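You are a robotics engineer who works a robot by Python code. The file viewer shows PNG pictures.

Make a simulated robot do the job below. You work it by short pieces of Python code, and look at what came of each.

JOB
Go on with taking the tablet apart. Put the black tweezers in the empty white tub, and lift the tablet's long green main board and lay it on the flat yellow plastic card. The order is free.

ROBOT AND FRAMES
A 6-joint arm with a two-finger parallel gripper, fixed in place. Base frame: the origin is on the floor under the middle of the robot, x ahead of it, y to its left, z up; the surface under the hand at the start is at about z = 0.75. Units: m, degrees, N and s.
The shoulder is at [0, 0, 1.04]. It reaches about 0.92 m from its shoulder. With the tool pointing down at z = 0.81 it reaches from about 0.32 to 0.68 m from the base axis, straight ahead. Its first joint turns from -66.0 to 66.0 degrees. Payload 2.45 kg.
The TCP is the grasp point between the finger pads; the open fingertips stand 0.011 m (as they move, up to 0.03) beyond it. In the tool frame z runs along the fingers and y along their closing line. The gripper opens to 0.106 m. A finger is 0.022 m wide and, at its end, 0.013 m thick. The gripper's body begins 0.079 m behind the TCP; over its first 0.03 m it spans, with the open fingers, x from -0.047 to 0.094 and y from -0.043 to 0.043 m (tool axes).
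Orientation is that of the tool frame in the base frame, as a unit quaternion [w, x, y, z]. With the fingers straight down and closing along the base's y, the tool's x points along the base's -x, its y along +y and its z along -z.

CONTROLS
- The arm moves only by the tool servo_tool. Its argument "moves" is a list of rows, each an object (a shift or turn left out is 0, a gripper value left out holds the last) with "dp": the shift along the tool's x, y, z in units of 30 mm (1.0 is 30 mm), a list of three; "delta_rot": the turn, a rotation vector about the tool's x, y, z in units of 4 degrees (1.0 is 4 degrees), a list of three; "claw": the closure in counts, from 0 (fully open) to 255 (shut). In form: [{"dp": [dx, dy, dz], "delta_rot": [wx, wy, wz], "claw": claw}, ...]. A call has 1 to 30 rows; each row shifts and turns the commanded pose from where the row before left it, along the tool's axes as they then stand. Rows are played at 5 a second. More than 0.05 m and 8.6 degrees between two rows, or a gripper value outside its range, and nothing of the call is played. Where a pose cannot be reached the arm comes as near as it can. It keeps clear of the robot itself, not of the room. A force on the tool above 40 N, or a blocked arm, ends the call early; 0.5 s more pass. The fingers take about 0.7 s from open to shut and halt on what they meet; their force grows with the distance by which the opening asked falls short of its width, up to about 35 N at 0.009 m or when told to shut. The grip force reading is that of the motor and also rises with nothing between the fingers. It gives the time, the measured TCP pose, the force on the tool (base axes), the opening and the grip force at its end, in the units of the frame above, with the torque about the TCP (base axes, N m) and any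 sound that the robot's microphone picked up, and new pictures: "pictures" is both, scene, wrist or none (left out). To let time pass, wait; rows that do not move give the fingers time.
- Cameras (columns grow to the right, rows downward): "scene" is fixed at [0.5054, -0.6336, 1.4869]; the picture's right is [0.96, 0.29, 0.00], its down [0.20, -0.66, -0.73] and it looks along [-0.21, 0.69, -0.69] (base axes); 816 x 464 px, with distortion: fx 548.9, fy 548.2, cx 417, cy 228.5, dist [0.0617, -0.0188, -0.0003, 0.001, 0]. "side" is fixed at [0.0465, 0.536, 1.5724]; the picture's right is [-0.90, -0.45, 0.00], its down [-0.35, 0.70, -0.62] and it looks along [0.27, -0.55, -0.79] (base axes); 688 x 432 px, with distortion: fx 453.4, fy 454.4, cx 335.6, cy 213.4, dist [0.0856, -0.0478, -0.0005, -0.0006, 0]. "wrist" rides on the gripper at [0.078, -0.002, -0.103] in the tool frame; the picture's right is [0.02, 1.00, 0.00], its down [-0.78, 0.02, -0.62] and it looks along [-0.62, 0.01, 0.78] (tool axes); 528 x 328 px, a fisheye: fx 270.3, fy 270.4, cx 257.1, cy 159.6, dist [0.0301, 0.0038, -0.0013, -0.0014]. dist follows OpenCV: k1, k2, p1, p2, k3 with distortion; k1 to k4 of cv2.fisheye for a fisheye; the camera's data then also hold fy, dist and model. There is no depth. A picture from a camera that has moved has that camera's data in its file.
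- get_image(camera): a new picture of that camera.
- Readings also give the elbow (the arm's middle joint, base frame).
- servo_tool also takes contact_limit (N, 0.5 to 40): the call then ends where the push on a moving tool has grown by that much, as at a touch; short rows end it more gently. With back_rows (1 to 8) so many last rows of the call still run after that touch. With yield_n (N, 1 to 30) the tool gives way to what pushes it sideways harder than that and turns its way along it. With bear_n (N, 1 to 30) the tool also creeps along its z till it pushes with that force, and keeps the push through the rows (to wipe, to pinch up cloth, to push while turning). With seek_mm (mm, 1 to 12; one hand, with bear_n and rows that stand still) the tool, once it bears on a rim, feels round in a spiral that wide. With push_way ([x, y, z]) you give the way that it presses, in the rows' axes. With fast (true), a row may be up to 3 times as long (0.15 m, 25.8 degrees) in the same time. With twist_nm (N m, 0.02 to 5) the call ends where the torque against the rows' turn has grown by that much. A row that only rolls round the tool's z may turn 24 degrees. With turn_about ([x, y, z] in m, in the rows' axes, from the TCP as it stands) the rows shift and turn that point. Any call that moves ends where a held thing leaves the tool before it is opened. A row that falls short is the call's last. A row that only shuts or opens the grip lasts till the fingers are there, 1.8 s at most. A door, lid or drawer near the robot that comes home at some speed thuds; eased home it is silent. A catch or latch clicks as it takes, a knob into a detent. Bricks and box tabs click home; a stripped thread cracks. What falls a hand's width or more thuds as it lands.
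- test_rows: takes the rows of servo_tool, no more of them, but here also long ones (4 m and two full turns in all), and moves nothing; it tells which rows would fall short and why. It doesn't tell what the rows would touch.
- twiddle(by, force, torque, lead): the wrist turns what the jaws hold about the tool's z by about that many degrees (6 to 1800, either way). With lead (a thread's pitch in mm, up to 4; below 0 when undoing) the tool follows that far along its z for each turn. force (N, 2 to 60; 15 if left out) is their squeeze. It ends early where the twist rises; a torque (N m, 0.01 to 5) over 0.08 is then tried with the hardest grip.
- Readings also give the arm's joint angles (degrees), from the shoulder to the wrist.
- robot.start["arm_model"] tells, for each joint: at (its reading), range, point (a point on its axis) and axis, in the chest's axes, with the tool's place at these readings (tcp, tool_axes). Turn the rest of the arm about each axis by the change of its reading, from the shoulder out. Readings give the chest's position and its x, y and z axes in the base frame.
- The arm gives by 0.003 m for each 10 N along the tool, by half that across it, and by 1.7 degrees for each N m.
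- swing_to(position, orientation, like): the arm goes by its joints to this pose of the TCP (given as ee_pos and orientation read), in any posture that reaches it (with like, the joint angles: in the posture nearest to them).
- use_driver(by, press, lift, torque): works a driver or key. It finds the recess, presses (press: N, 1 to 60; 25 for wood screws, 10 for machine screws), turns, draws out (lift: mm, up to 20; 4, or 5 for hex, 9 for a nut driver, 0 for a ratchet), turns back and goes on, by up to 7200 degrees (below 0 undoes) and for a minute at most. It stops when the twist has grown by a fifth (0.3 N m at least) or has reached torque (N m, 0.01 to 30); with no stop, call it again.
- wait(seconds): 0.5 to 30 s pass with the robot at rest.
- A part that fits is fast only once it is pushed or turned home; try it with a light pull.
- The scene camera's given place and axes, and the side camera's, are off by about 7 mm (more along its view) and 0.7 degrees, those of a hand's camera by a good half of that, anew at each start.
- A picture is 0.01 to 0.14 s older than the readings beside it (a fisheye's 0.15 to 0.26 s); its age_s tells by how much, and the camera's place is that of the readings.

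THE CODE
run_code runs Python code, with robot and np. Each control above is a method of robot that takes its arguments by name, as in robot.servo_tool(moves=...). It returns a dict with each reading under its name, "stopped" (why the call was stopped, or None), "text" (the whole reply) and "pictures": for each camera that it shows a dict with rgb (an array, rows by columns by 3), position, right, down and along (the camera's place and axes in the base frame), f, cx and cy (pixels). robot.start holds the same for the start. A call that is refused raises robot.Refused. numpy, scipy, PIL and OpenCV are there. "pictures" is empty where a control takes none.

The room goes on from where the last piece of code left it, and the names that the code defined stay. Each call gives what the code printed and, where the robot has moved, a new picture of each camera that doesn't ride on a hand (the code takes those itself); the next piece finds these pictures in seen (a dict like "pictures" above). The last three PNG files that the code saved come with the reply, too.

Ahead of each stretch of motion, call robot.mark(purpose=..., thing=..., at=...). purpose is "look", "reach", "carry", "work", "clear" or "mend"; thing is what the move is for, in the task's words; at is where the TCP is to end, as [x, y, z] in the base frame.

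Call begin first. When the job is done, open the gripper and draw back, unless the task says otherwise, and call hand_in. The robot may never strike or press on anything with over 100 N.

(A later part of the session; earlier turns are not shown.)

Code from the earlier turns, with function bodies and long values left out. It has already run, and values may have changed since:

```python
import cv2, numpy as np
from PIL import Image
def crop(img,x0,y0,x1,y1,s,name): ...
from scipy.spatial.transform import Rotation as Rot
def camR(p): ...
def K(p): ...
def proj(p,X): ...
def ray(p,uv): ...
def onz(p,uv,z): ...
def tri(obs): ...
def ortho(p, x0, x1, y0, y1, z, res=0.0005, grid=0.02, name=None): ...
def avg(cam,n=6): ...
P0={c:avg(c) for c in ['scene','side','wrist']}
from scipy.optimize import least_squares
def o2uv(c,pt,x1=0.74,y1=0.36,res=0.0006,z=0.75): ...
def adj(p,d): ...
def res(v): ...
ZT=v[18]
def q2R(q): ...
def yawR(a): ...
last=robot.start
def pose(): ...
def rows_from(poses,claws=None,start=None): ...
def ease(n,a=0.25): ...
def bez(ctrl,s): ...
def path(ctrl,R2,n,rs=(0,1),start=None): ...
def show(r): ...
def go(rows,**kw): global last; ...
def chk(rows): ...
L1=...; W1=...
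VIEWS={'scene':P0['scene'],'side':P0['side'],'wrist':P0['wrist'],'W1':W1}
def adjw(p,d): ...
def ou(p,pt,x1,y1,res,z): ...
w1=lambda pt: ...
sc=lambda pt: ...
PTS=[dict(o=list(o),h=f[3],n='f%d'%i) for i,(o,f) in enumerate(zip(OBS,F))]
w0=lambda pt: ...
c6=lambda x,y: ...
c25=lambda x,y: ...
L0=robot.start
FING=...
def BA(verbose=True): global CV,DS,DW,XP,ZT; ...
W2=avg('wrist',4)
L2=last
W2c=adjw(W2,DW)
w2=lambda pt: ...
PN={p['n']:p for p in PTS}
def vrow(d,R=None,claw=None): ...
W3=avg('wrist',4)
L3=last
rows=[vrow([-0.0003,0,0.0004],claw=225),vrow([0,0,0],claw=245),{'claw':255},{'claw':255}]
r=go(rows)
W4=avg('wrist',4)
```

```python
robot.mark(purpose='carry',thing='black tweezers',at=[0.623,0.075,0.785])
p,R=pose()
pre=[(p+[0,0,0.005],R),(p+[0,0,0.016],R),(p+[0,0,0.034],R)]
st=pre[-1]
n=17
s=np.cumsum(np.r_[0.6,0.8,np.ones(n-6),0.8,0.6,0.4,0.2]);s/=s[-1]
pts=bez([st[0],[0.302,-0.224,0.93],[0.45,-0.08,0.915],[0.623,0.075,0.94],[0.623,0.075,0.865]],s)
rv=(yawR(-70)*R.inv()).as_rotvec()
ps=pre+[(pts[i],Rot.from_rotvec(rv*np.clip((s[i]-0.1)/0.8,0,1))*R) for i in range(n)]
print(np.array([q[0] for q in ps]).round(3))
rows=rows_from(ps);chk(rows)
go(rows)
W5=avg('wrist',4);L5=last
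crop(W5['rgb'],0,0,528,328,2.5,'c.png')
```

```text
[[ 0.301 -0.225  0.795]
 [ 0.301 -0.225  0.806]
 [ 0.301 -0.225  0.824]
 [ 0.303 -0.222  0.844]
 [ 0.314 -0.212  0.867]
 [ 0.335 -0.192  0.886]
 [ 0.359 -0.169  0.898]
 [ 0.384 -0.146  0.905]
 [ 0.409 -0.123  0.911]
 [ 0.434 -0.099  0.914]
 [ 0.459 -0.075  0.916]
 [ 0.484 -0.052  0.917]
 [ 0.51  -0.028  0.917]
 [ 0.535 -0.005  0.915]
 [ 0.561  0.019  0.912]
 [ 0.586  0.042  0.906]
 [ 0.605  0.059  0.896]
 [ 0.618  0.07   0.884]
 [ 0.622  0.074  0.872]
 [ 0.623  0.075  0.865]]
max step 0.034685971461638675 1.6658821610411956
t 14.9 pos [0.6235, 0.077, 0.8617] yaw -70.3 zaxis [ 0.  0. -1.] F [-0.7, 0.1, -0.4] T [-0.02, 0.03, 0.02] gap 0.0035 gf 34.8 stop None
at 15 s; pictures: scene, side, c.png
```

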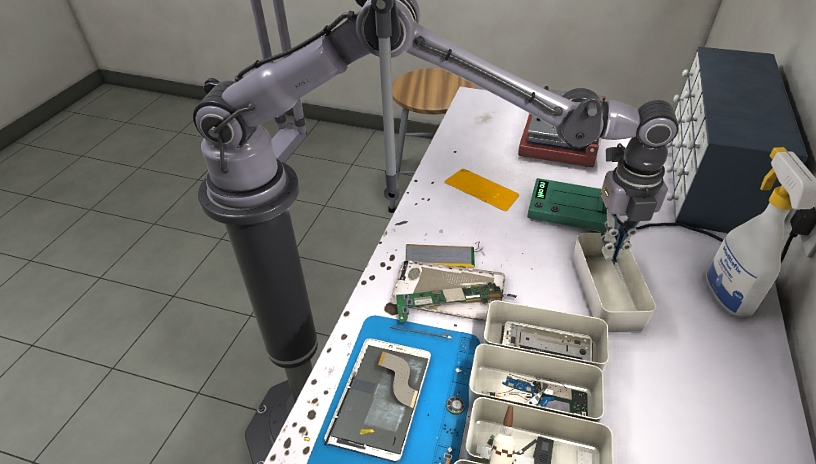

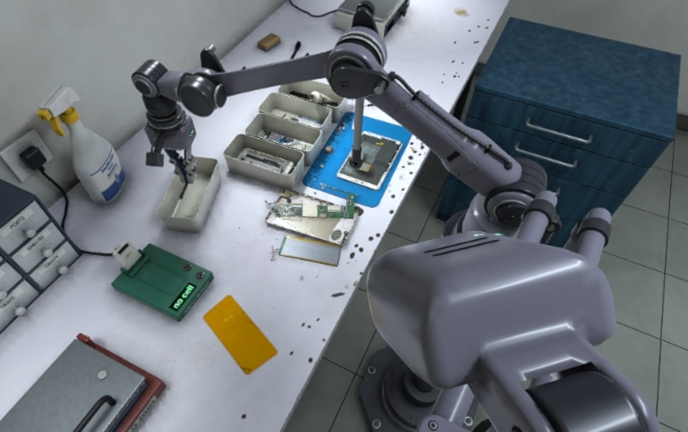

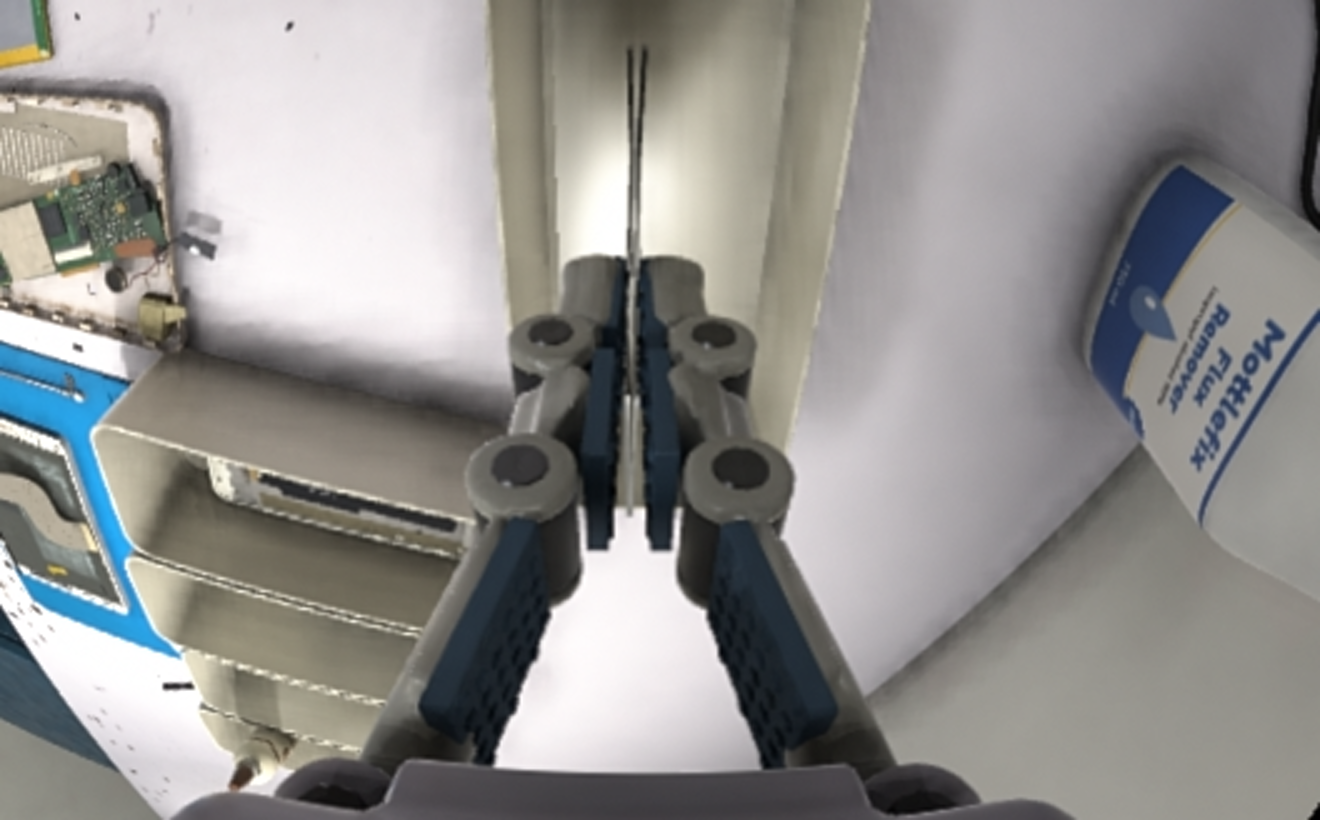

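```python
ZCON=[('mark',0.759,0.001)]
def BA(verbose=True):
    global CV,DW,ZT,XP,DS
    X0=np.array([tri([(VIEWS[c],uv) for c,uv in p['o']])[0] for p in PTS]);nP=len(PTS)
    WV=[k for k in VIEWS if not k.startswith('s')];nW=len(WV);o=19+6*nW
    names=[p['n'] for p in PTS]
    IDX={k:[(i,uv) for i,p in enumerate(PTS) for c,uv in p['o'] if c==k] for k in VIEWS}
    def cv(v):
        C={}
        for k,p in VIEWS.items():
            if k.startswith('scene'):C[k]=adj(p,v[0:6])
            elif k.startswith('side'):C[k]=adj(p,v[6:12])
            else:
                j=19+6*WV.index(k);C[k]=adj(adjw(p,v[12:18]),v[j:j+6])
        return C
    def res(v):
        C=cv(v);zt=v[18];X=v[o:o+3*nP].reshape(-1,3);G=v[o+3*nP:].reshape(-1,3);r=[]
        for i in range(3):
            s=0.55 if i==2 else 1
            r+=list(v[6*i:6*i+3]/(0.005*s))+list(v[6*i+3:6*i+6]/(np.radians(0.6)*s))
        r+=list((v[19:o].reshape(-1,6)/[0.001,0.001,0.0013,0.003,0.003,0.003]).ravel())
        for k,idx in IDX.items():
            if idx: r+=list(((proj(C[k],X[[i for i,_ in idx]])-np.array([uv for _,uv in idx]))/0.5).ravel())
        for p,x in zip(PTS,X):
            if p['h'] is not None: r.append((x[2]-zt-p['h'])/0.0004)
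        for nm,z,sd in ZCON: r.append((X[names.index(nm),2]-z)/sd)
        for (k,L,a,b,gap,z),g in zip(FING,G):
            R=q2R(L['orientation']);t=np.array(L['ee_pos'])
            r+=list(((proj(adjw(VIEWS[k],v[12:18]),t+R.apply([g*[1,-1,1],g]))-[a,b])/0.7).ravel())
            r.append((g[0]-0.011)/(0.001 if gap else 0.01))
            if gap: r.append((g[1]-gap/2)/0.0007)
            if z: r.append((g[2]-z)/0.0015)
        return np.array(r)
    s=least_squares(res,np.r_[np.zeros(18),0.752,np.zeros(6*nW),X0.ravel(),np.tile([0.011,0.03,0.0],len(FING))],x_scale=0.01,loss='soft_l1',f_scale=1.5,max_nfev=30)
    v=s.x;CV=cv(v);DW=v[12:18];DS=v[:12];ZT=v[18];XP={p['n']:x for p,x in zip(PTS,v[o:o+3*nP].reshape(-1,3))}
    cov=np.linalg.inv(s.jac.T@s.jac);sd=np.sqrt(np.diag(cov))
    print('cost',s.cost,len(s.fun),'ZT',ZT,sd[18]);print(v[:18].reshape(3,6).round(4));print(sd[12:18].round(4));print(WV,v[19:o].reshape(-1,6).round(4))
    if verbose:
        for i,p in enumerate(PTS):
            if p['h'] is None and (verbose is True or p['n'] in verbose): print(p['n'],XP[p['n']].round(4),sd[o+3*i:o+3+3*i].round(4))
    print(v[o+3*nP:].reshape(-1,3).round(4))
PN['f6']['o']=[o for o in PN['f6']['o'] if o[0]!='scene']
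VIEWS['W5']=W5
PN['f7']['o'].append(('W5',c25(290,26)));PN['f5']['o'].append(('W5',c25(78,347)))
BA(['mark','f24','sA','f6'])
print([ (c,(proj(CV[c],XP['f7'])[0]-uv).round(1)) for c,uv in PN['f7']['o']])
ims=[ortho(CV[c],0.54,0.72,-0.04,0.19,ZT+0.055,res=0.00035,grid=0.02) for c in ['scene','side','wrist','W5']]
Image.fromarray(np.vstack([np.hstack(ims[:2]),np.hstack(ims[2:])])).save('a.png')
crop(W5['rgb'],0,10,130,160,8,'b.png')
```

```text
cost 129.20260786056667 375 ZT 0.7412569012494067 0.0028473712732171898
[[ 0.001  -0.0063  0.0046  0.0076  0.0041  0.0044]
 [ 0.0011 -0.002  -0.0037 -0.0022  0.0069 -0.0042]
 [ 0.0009 -0.0018  0.0122  0.0025 -0.0056 -0.0016]]
[0.0004 0.0013 0.0023 0.0038 0.003  0.0016]
['wrist', 'W1', 'W2', 'W5'] [[-0.0001 -0.0001 -0.0004 -0.0001  0.0004 -0.0057]
 [ 0.0009  0.0011 -0.0011  0.0012 -0.0011 -0.0002]
 [ 0.0006 -0.0002 -0.0008  0.     -0.0023 -0.0004]
 [ 0.0021 -0.0001 -0.0005 -0.0006 -0.0023  0.0008]]
f6 [ 0.3981 -0.246   0.7499] [0.002  0.0023 0.0042]
f24 [ 0.3826 -0.0235  0.7507] [0.0012 0.0013 0.003 ]
mark [ 0.3677 -0.3029  0.749 ] [0.001  0.0017 0.0029]
sA [ 0.304  -0.2485  0.7577] [0.0009 0.0015 0.0029]
[[ 0.0114  0.0128  0.0256]
 [ 0.0097  0.0253  0.0026]
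 [-0.0066  0.0331 -0.0122]
 [ 0.0108  0.0529  0.0116]
 [ 0.008   0.0679 -0.0124]
 [-0.0028  0.08   -0.0372]
 [ 0.0115  0.0097  0.025 ]]
[('scene', array([-0.1,  0.2])), ('side', array([0.4, 0.5])), ('wrist', array([ 0.1, -0.1])), ('W5', array([0.3, 0. ]))]
at 15 s; pictures: a.png, b.png
```

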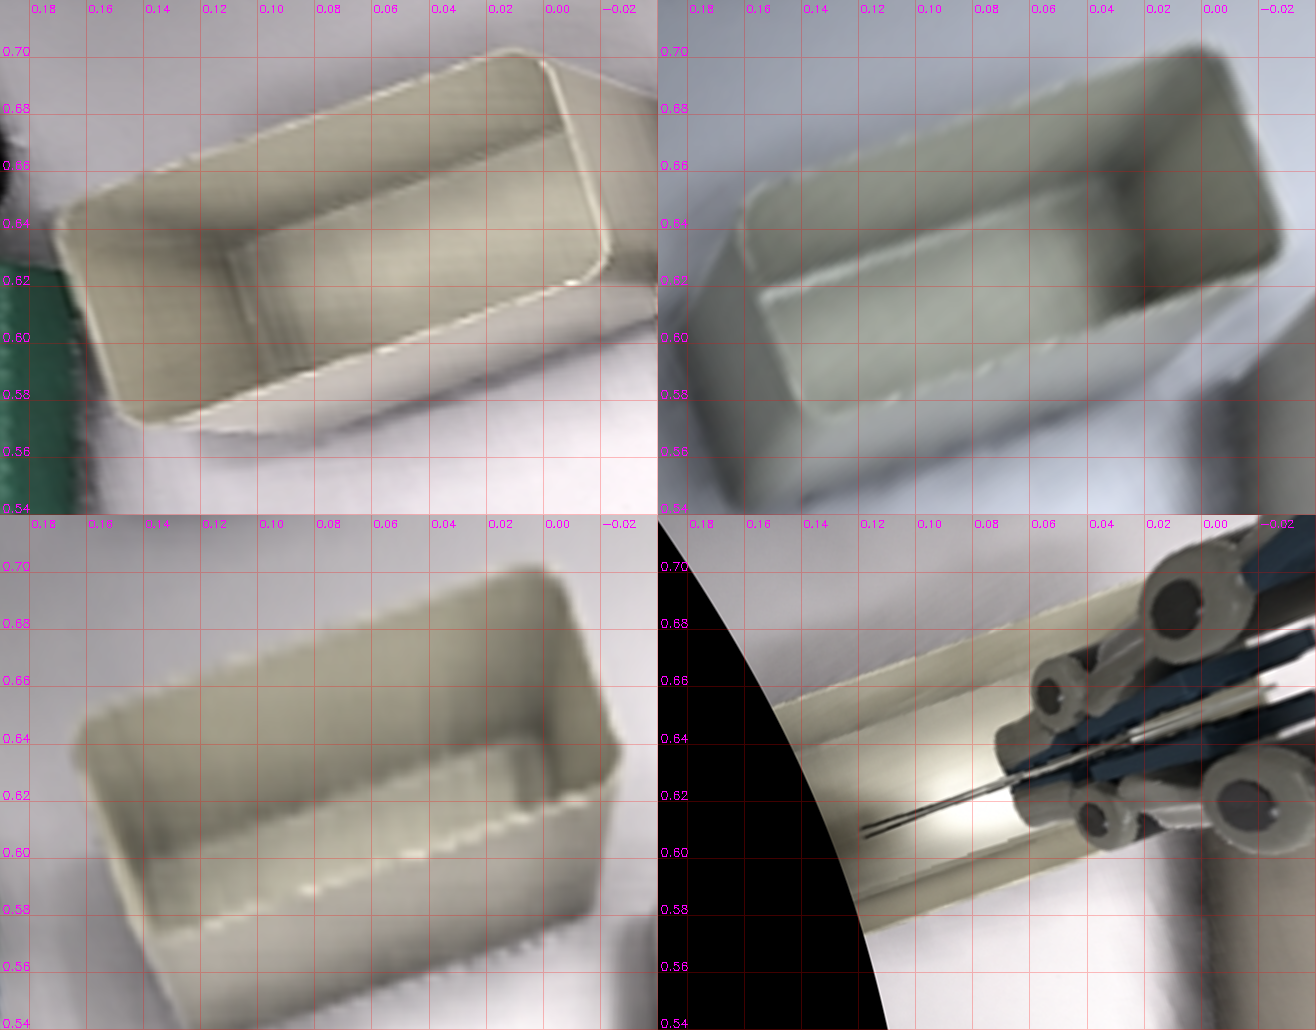

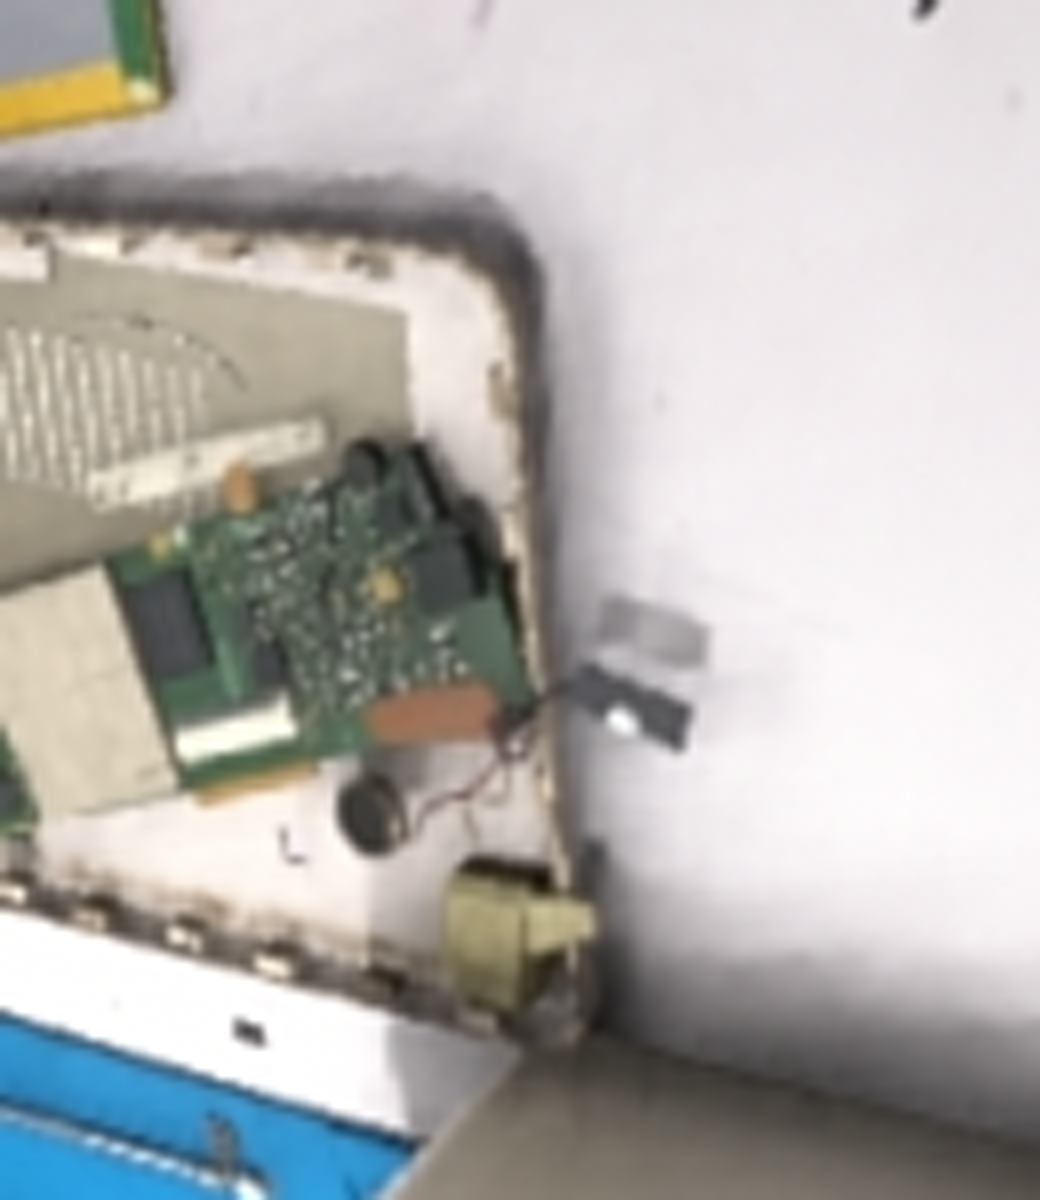

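```python
ps=path([[0.632,0.0765,0.85],[0.632,0.0765,0.83],[0.632,0.0765,0.799]],yawR(-70.5),6)
rows=rows_from(ps);chk(rows)
go(rows)
W6=avg('wrist',3);L6=last
crop(W6['rgb'],0,0,528,328,2.5,'c.png')
if last['stopped'] is None and np.linalg.norm(last['wrist_force'])<2.5:
    rows=[vrow([0,0,-0.003])]*2+[vrow([0,0,-0.0013])]*17+[vrow([0,0,0.0006])]
    r=go(rows,contact_limit=2.0,back_rows=1);print(r['text'])
    W7=avg('wrist',3);L7=last
    crop(W7['rgb'],0,0,528,328,2.5,'b.png')
```

```text
max step 0.013745384414498728 0.042197295347770364
t 16.4 pos [0.6318, 0.0731, 0.7998] yaw -70.3 zaxis [ 0.  0. -1.] F [0.4, 0.3, 0.3] T [-0.01, 0.01, 0.0] gap 0.0035 gf 34.8 stop None
t 19.9 pos [0.6325, 0.073, 0.783] yaw -70.3 zaxis [ 0.  0. -1.] F [0.5, 0.4, 0.7] T [0.0, 0.01, 0.01] gap 0.0035 gf 34.4 stop None
time: 19.9
ee_pos: [0.6325, 0.073, 0.783]
orientation: [0.0, 0.576, 0.818, 0.0]
wrist_force: [0.5, 0.4, 0.7]
ft_torque: [0.0, 0.01, 0.01]
finger_gap: 0.0035
gripper_force: 34.4
joint angles: [-6.7, 68.0, 0.0, 120.9, -0.1, 90.0, 77.0]
elbow: [0.2894, 0.0338, 1.1576]
joints allow a turn about the tool's z of: [90.0, -250.0]
a touch in row 13; it went on from row 20
chest position: [0.0003, -0.0001, 1.0396]
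chest axes: [[1.0, 0.0, 0.0], [0.0, 1.0, 0.0], [0.0, 0.0, 1.0]]
at 20 s; pictures: scene, side, c.png, b.png
```

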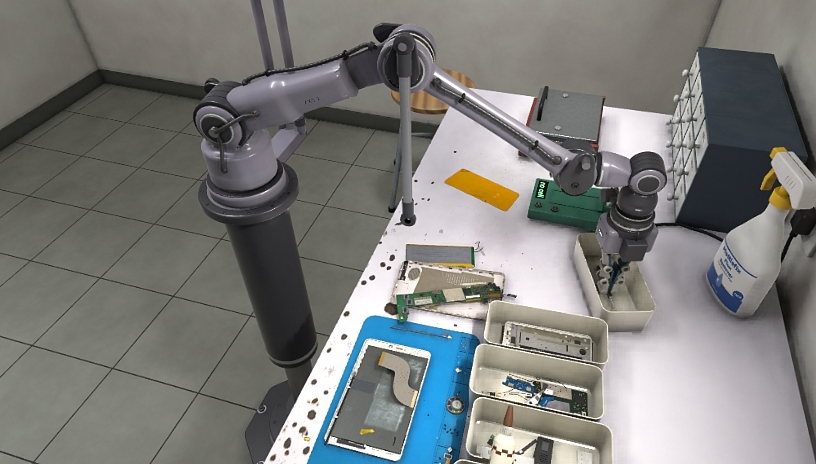

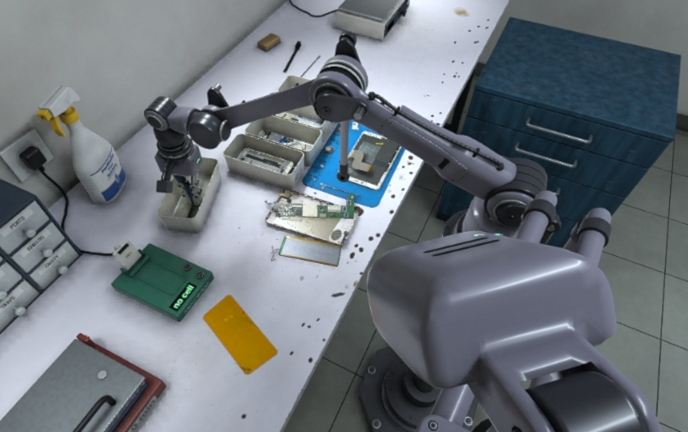

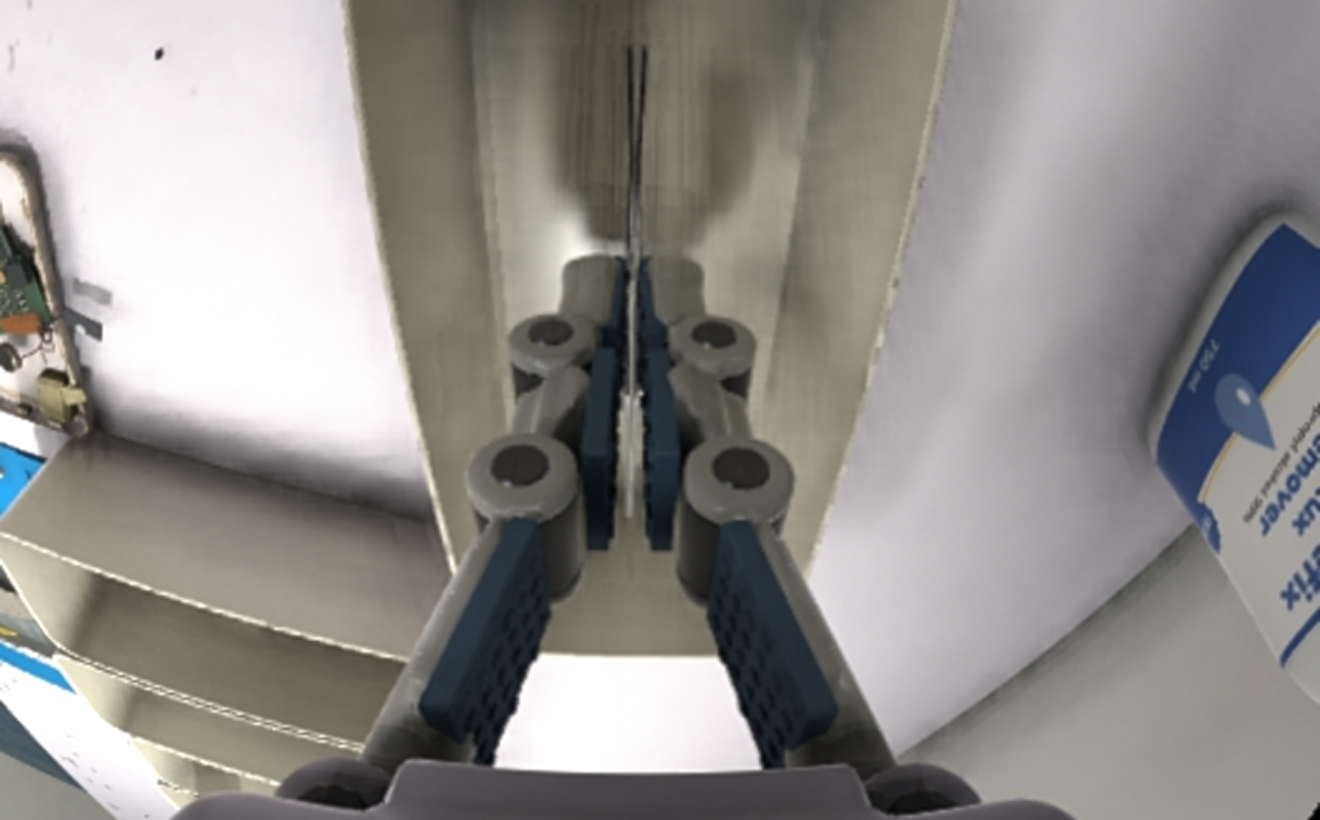

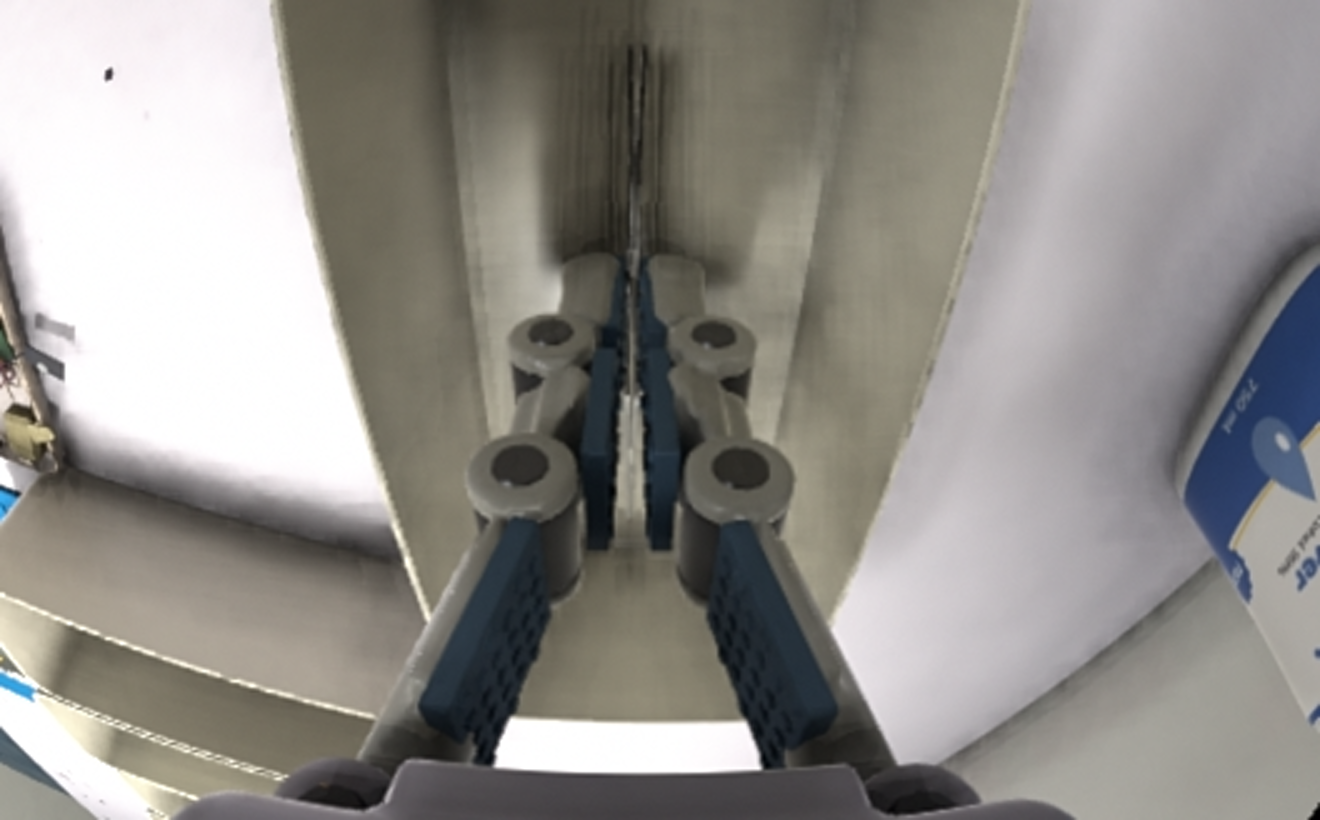

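```python
import inspect
def BA(verbose=True):
    global CV,DW,ZT,XP,DS
    X0=np.array([tri([(VIEWS[c],uv) for c,uv in p['o']])[0] for p in PTS]);nP=len(PTS)
    WV=[k for k in VIEWS if not k.startswith('s')];nW=len(WV);o=19+6*nW
    names=[p['n'] for p in PTS]
    IDX={k:[(i,uv) for i,p in enumerate(PTS) for c,uv in p['o'] if c==k] for k in VIEWS}
    rob=lambda e:np.sign(e)*np.sqrt(2*2.25*(np.sqrt(1+e*e/2.25)-1)+1e-18)
    def cv(v):
        C={}
        for k,p in VIEWS.items():
            if k.startswith('scene'):C[k]=adj(p,v[0:6])
            elif k.startswith('side'):C[k]=adj(p,v[6:12])
            else:
                j=19+6*WV.index(k);C[k]=adj(adjw(p,v[12:18]),v[j:j+6])
        return C
    def res(v):
        C=cv(v);zt=v[18];X=v[o:o+3*nP].reshape(-1,3);G=v[o+3*nP:].reshape(-1,3);r=[]
        for i in range(3):
            s=0.55 if i==2 else 1
            r+=list(v[6*i:6*i+3]/(0.005*s))+list(v[6*i+3:6*i+6]/(np.radians(0.6)*s))
        r+=list((v[19:o].reshape(-1,6)/[0.001,0.001,0.0013,0.003,0.003,0.003]).ravel())
        for k,idx in IDX.items():
            if idx: r+=list(rob(((proj(C[k],X[[i for i,_ in idx]])-np.array([uv for _,uv in idx]))/0.5).ravel()))
        for p,x in zip(PTS,X):
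            if p['h'] is not None: r.append((x[2]-zt-p['h'])/0.0004)
        for nm,z,sd in ZCON: r.append((X[names.index(nm),2]-z)/sd)
        for (k,L,a,b,gap,z),g in zip(FING,G):
            R=q2R(L['orientation']);t=np.array(L['ee_pos'])
            r+=list(((proj(adjw(VIEWS[k],v[12:18]),t+R.apply([g*[1,-1,1],g]))-[a,b])/0.7).ravel())
            r.append((g[0]-0.011)/(0.001 if gap else 0.005))
            if gap: r.append((g[1]-gap/2)/0.0007)
            if z: r.append((g[2]-z)/0.0015)
        return np.array(r)
    s=least_squares(res,np.r_[np.zeros(18),0.752,np.zeros(6*nW),X0.ravel(),np.tile([0.011,0.03,0.0],len(FING))],x_scale=0.01,max_nfev=30)
    v=s.x;CV=cv(v);DW=v[12:18];DS=v[:12];ZT=v[18];XP={p['n']:x for p,x in zip(PTS,v[o:o+3*nP].reshape(-1,3))}
    cov=np.linalg.inv(s.jac.T@s.jac);sd=np.sqrt(np.diag(cov))
    print('cost',s.cost,len(s.fun),'ZT',ZT,sd[18]);print(v[:18].reshape(3,6).round(4));print(sd[12:18].round(4));print(WV,v[19:o].reshape(-1,6).round(4))
    if verbose:
        for i,p in enumerate(PTS):
            if p['h'] is None and (verbose is True or p['n'] in verbose): print(p['n'],XP[p['n']].round(4),sd[o+3*i:o+3+3*i].round(4))
    print(v[o+3*nP:].reshape(-1,3).round(4))
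    for p in PTS:
        e=[(c,np.round(proj(CV[c],XP[p['n']])[0]-uv,1).tolist()) for c,uv in p['o']]
        if max(np.abs(x[1]).max() for x in e)>1.2: print(p['n'],e)
VIEWS['W6']=W6;VIEWS['W7']=W7
PN['f7']['o']+= [('W6',c25(159,54)),('W7',c25(109,74))]
ZCON=[('mark',0.758,0.001)]
BA(['mark','f24','sA','f6'])
ims=[ortho(CV[c],0.26,0.50,-0.12,0.07,ZT+0.008,res=0.0004,grid=0.02) for c in ['scene','side','wrist','W5']]
Image.fromarray(np.vstack([np.hstack(ims[:2]),np.hstack(ims[2:])])).save('a.png')
print([XP['f%d'%i].round(4) for i in range(4)])
```

```text
cost 156.29491655890493 391 ZT 0.7504149863468097 0.0010759009899170423
[[ 0.0055 -0.0001  0.0068  0.0114  0.0048  0.0159]
 [-0.0034 -0.0012  0.0009 -0.0056  0.0096  0.007 ]
 [-0.001  -0.0008  0.0028  0.0049 -0.0242  0.002 ]]
[0.0003 0.001  0.001  0.0034 0.002  0.0014]
['wrist', 'W1', 'W2', 'W5', 'W6', 'W7'] [[ 0.0006  0.0003 -0.0004 -0.0053 -0.0022 -0.0053]
 [ 0.0005 -0.0002 -0.0017  0.0007  0.0009 -0.0016]
 [ 0.0009 -0.0014 -0.001  -0.001   0.0009 -0.0012]
 [ 0.      0.0006  0.001  -0.0012  0.0016 -0.0022]
 [-0.0015  0.0008  0.0013  0.0007  0.0028 -0.0015]
 [-0.0005  0.      0.0007 -0.0002  0.001  -0.0003]]
f6 [ 0.4018 -0.2441  0.7541] [0.0016 0.0017 0.0025]
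f24 [ 0.3804 -0.0201  0.7602] [0.0009 0.0011 0.0016]
mark [ 0.3691 -0.2983  0.7578] [0.0009 0.0012 0.0009]
sA [ 0.3047 -0.2445  0.7666] [0.0008 0.0011 0.0012]
[[ 0.0115  0.0136  0.0268]
 [ 0.0189  0.0234 -0.0124]
 [ 0.0187  0.0243 -0.0415]
 [ 0.011   0.0547  0.0109]
 [-0.0082  0.0892  0.0059]
 [-0.0113  0.0933 -0.0354]
 [ 0.0114  0.0104  0.0266]]
tipA [('W1', [-0.2, 1.7]), ('scene', [0.0, -0.2]), ('W2', [0.2, -0.8])]
[array([0.4395, 0.2988, 0.7516]), array([0.4229, 0.2371, 0.7514]), array([0.2749, 0.293 , 0.7513]), array([0.3011, 0.3529, 0.7514])]
at 20 s; pictures: a.png
```

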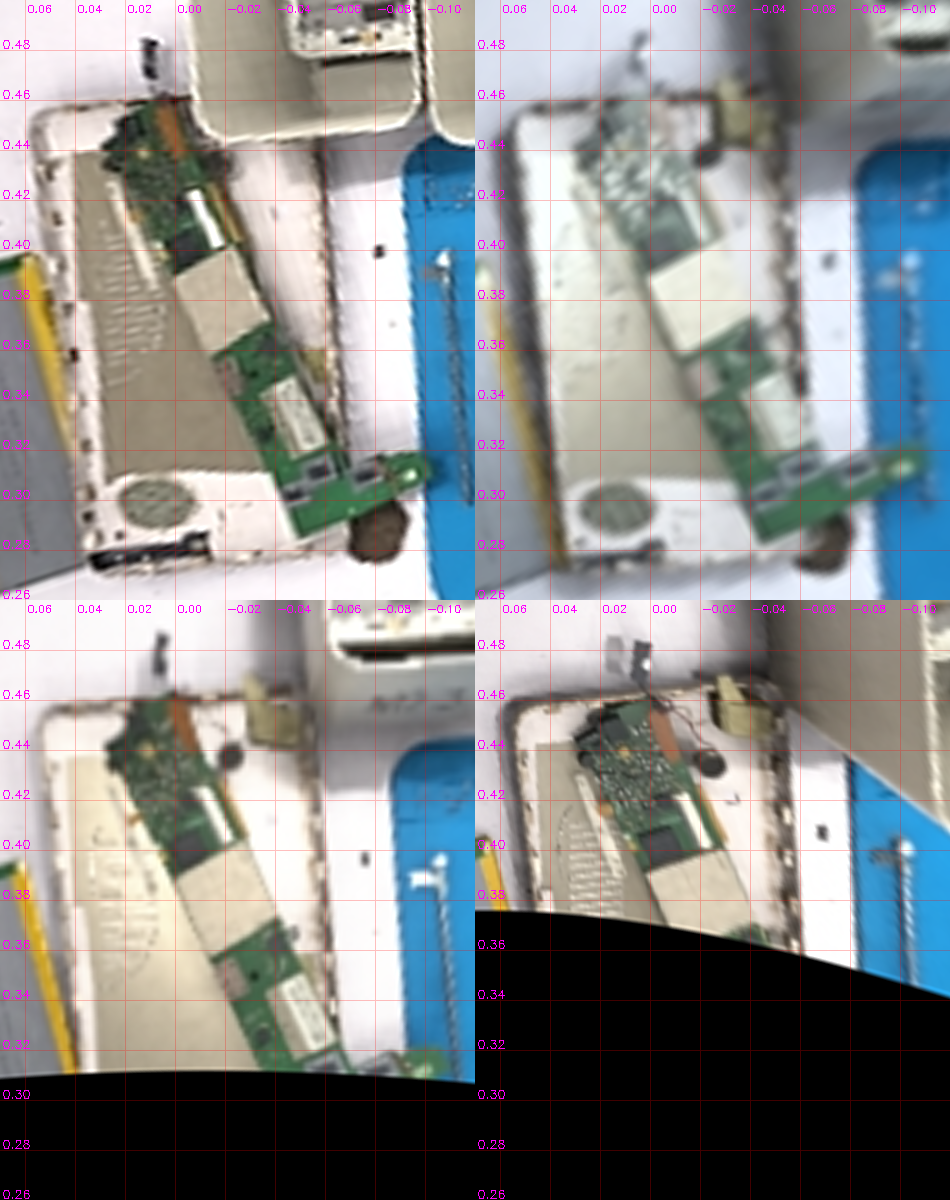

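```python
robot.mark(purpose='clear',thing='black tweezers',at=[0.632,0.073,0.862])
rows=[{'claw':240},{'claw':226},{'claw':212},vrow([0,0,0.003],claw=210),vrow([0,0,0.01]),vrow([0,0,0.018]),vrow([0,0,0.024]),vrow([0,0,0.024])]
go(rows)
W8=avg('wrist',3);L8=last
crop(W8['rgb'],0,0,528,328,2.5,'c.png')
```

```text
t 23.0 pos [0.6321, 0.0733, 0.8635] yaw -70.3 zaxis [ 0.  0. -1.] F [0.1, -0.1, 0.5] T [0.01, -0.02, 0.01] gap 0.0185 gf 0.1 stop None
at 23 s; pictures: scene, side, c.png
```

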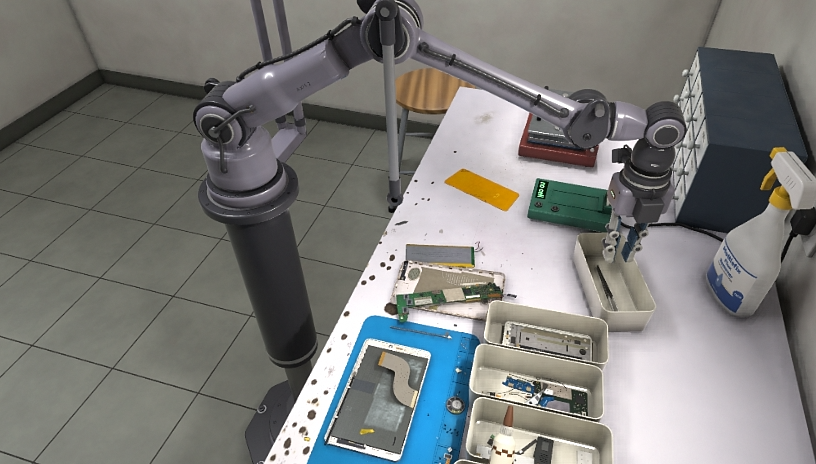

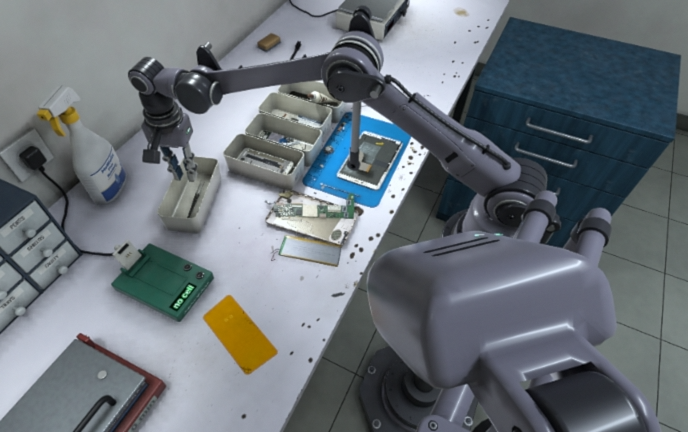

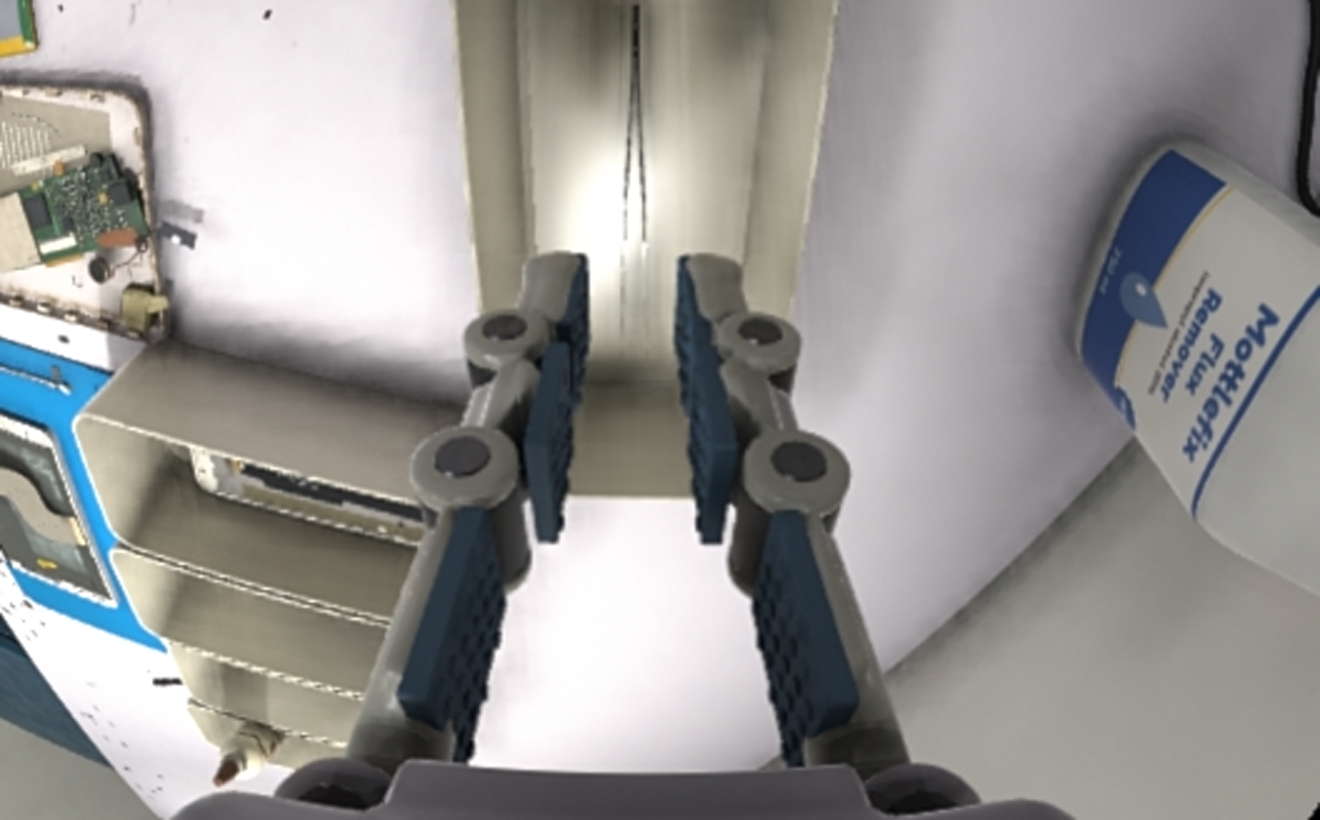

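```python
robot.mark(purpose='reach',thing='long green main board',at=[0.383,-0.017,0.781])
n=17
ps=path([[0.62,0.07,0.895],[0.383,-0.017,0.905],[0.383,-0.017,0.822]],yawR(25),n,rs=(0,0.92))
rows=rows_from(ps,claws=np.linspace(208,150,n));chk(rows)
go(rows)
W9=avg('wrist',5);L9=last
crop(W9['rgb'],130,0,390,260,5,'c.png')
W9c=adjw(W9,DW)
ortho(W9c,0.27,0.50,-0.12,0.08,ZT+0.008,res=0.0002,grid=0.01,name='a.png')
```

```text
max step 0.023271090945733687 8.115369404440065
t 27.4 pos [0.3817, -0.0141, 0.8213] yaw 25.1 zaxis [-0.004 -0.001 -1.   ] F [-0.3, -0.5, 0.5] T [-0.02, 0.0, -0.02] gap 0.0433 gf 0.3 stop None
at 27 s; pictures: scene, side, c.png, a.png
```

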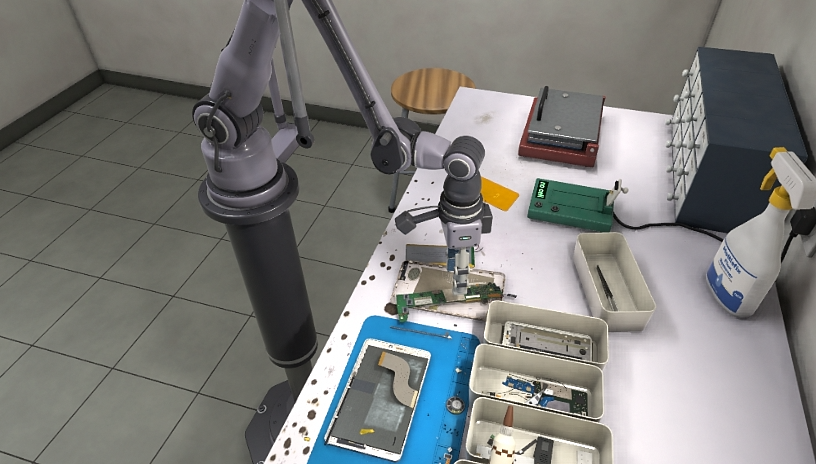

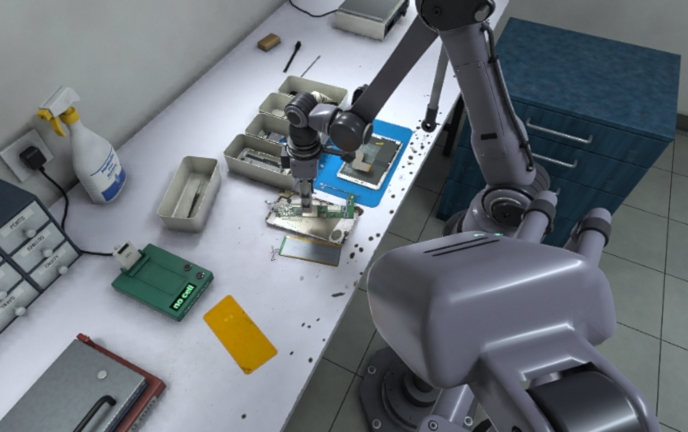

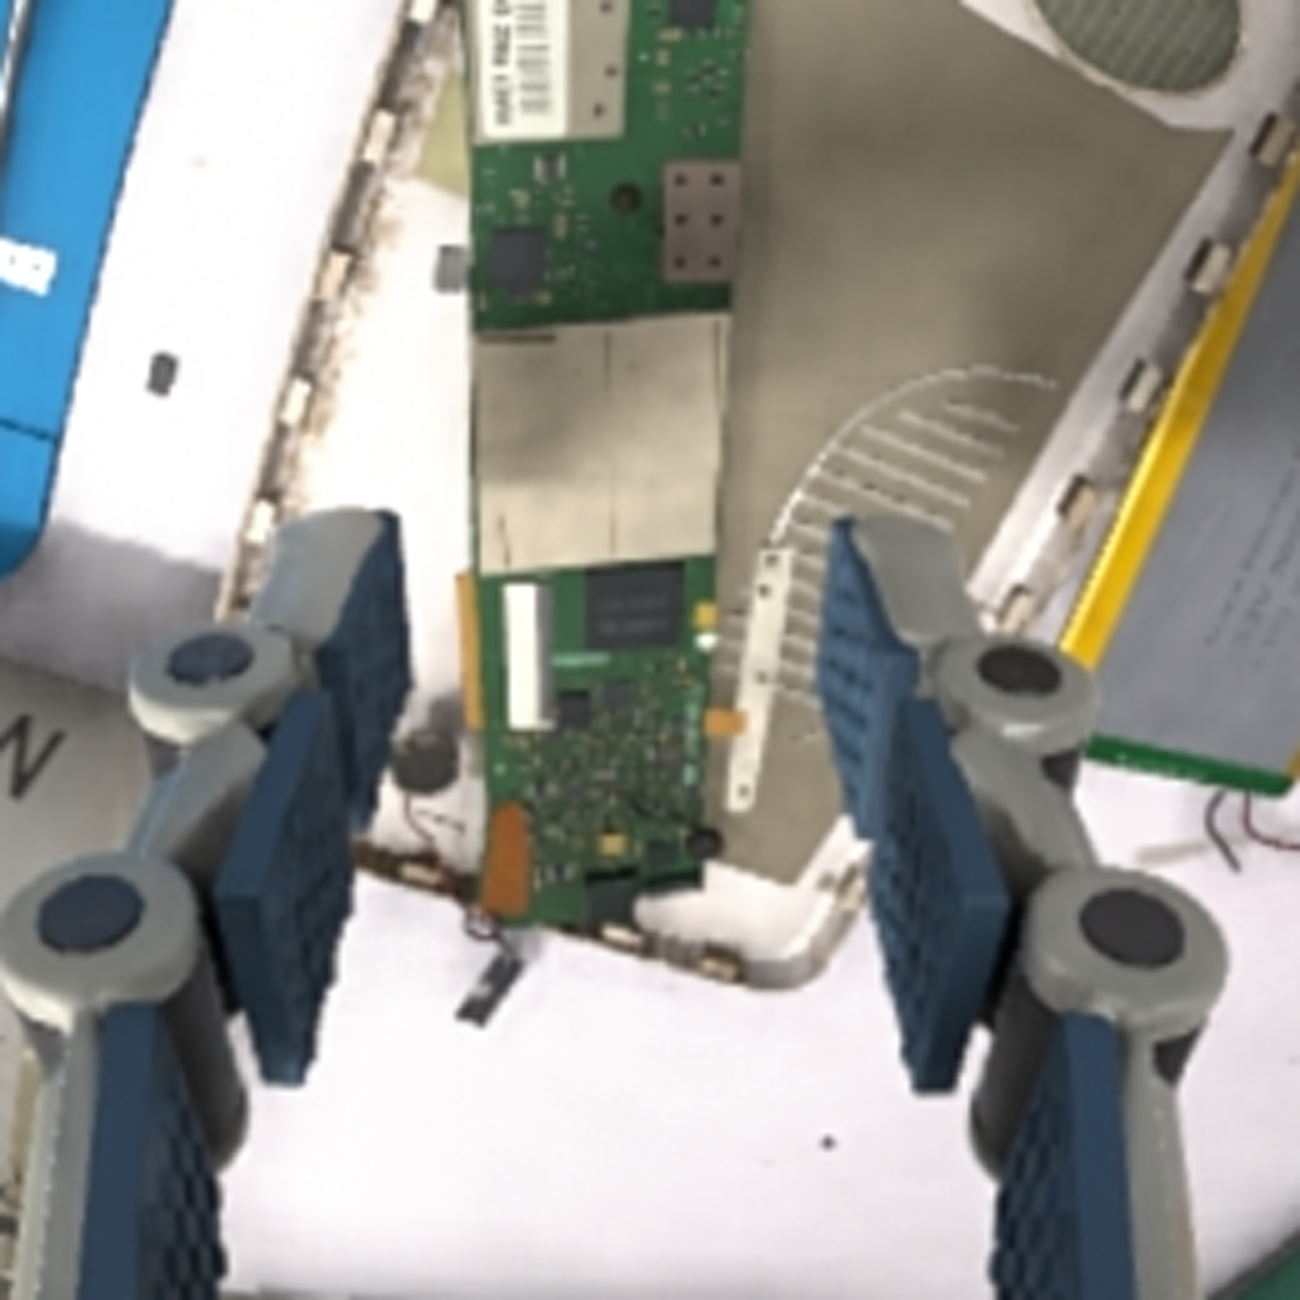

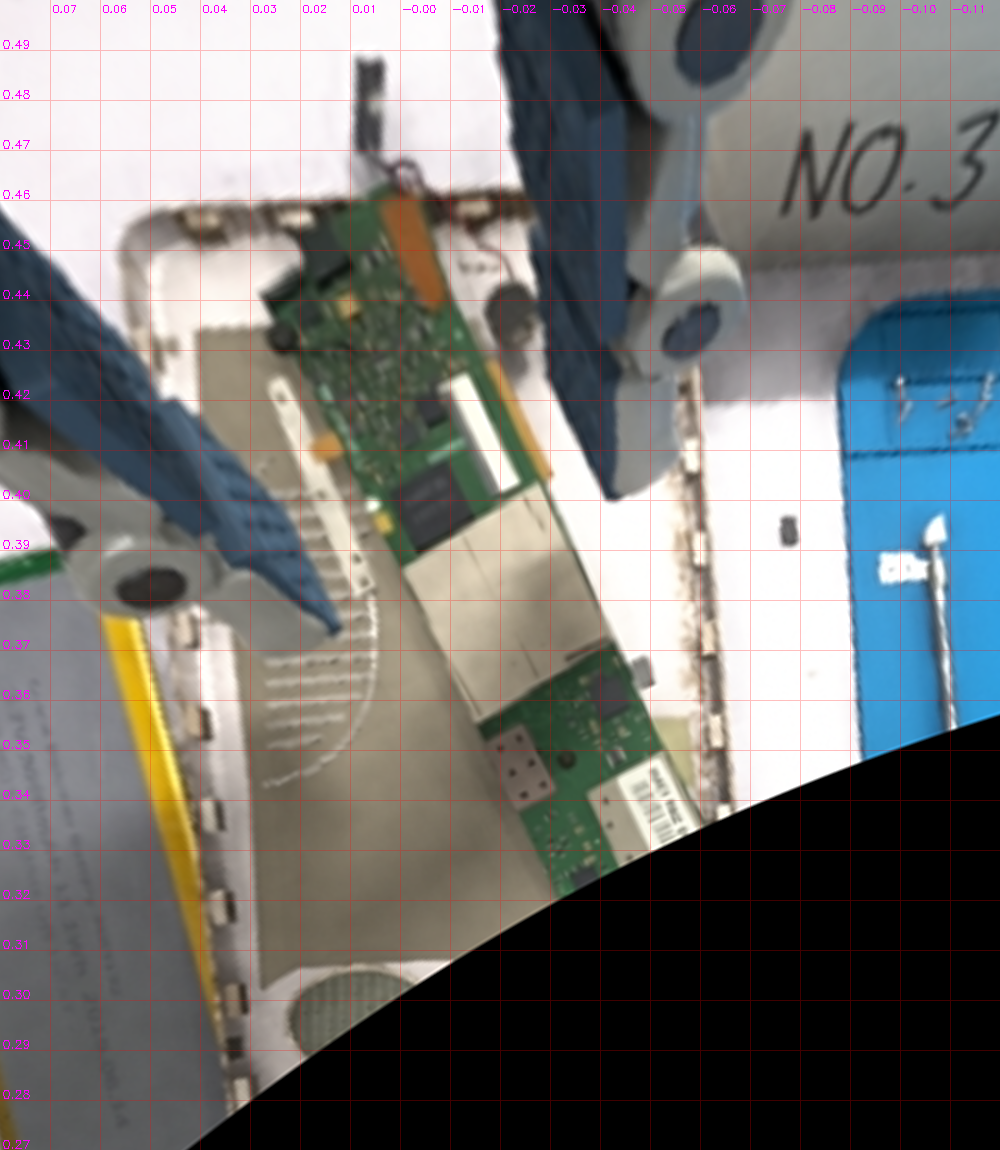

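```python
for k,W,L in [('w0',P0['wrist'],L0),('W1',W1,L1),('W2',W2,L2),('W3',W3,L3),('W5',W5,L5),('W7',W7,L7),('W9',W9,L9)]:
    R=q2R(L['orientation']);t=np.array(L['ee_pos'])
    print(k,R.inv().apply(W['position']-t).round(4),R.inv().apply(W['along']).round(4),R.inv().apply(W['right']).round(4))
c5=lambda x,y:np.array([130+(x+.5)/5-.5,(y+.5)/5-.5])
R=q2R(L9['orientation']);t=np.array(L9['ee_pos'])
for nm,W in [('nom',W9),('cal',W9c)]:
    print(nm,proj(W,t+R.apply([[0.011,-0.0216,0.026],[0.011,0.0216,0.026]])).round(1),c5(392,515),c5(843,520))
crop(P0['scene']['rgb'],385,260,525,330,9,'a.png')
crop(W9['rgb'],190,0,310,140,9,'b.png')
crop(P0['side']['rgb'],255,180,375,250,10,'c.png')
```

```text
w0 [ 0.0766 -0.0045 -0.1024] [-0.6189  0.0151  0.7853] [ 0.0207  0.9998 -0.003 ]
W1 [ 7.620e-02 -1.000e-04 -1.028e-01] [-0.6228  0.011   0.7823] [0.0197 0.9998 0.0017]
W2 [ 0.0761 -0.0008 -0.1026] [-0.6226  0.0127  0.7825] [2.030e-02 9.998e-01 1.000e-04]
W3 [ 0.0762 -0.0005 -0.1035] [-0.6223  0.0132  0.7827] [ 2.060e-02  9.998e-01 -6.000e-04]
W5 [ 0.0764 -0.0033 -0.1038] [-0.6222  0.0133  0.7828] [ 2.050e-02  9.998e-01 -7.000e-04]
W7 [ 0.0787 -0.0017 -0.1016] [-0.6225  0.0137  0.7825] [2.310e-02 9.998e-01 8.000e-04]
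W9 [ 0.0783 -0.0051 -0.103 ] [-0.6221  0.0128  0.7829] [2.070e-02 9.998e-01 1.000e-04]
nom [[223.7 107.7]
 [303.9 109.4]] [208.  102.6] [298.2 103.6]
cal [[218.7 106.6]
 [300.4 108.8]] [208.  102.6] [298.2 103.6]
at 27 s; pictures: a.png, b.png, c.png
```

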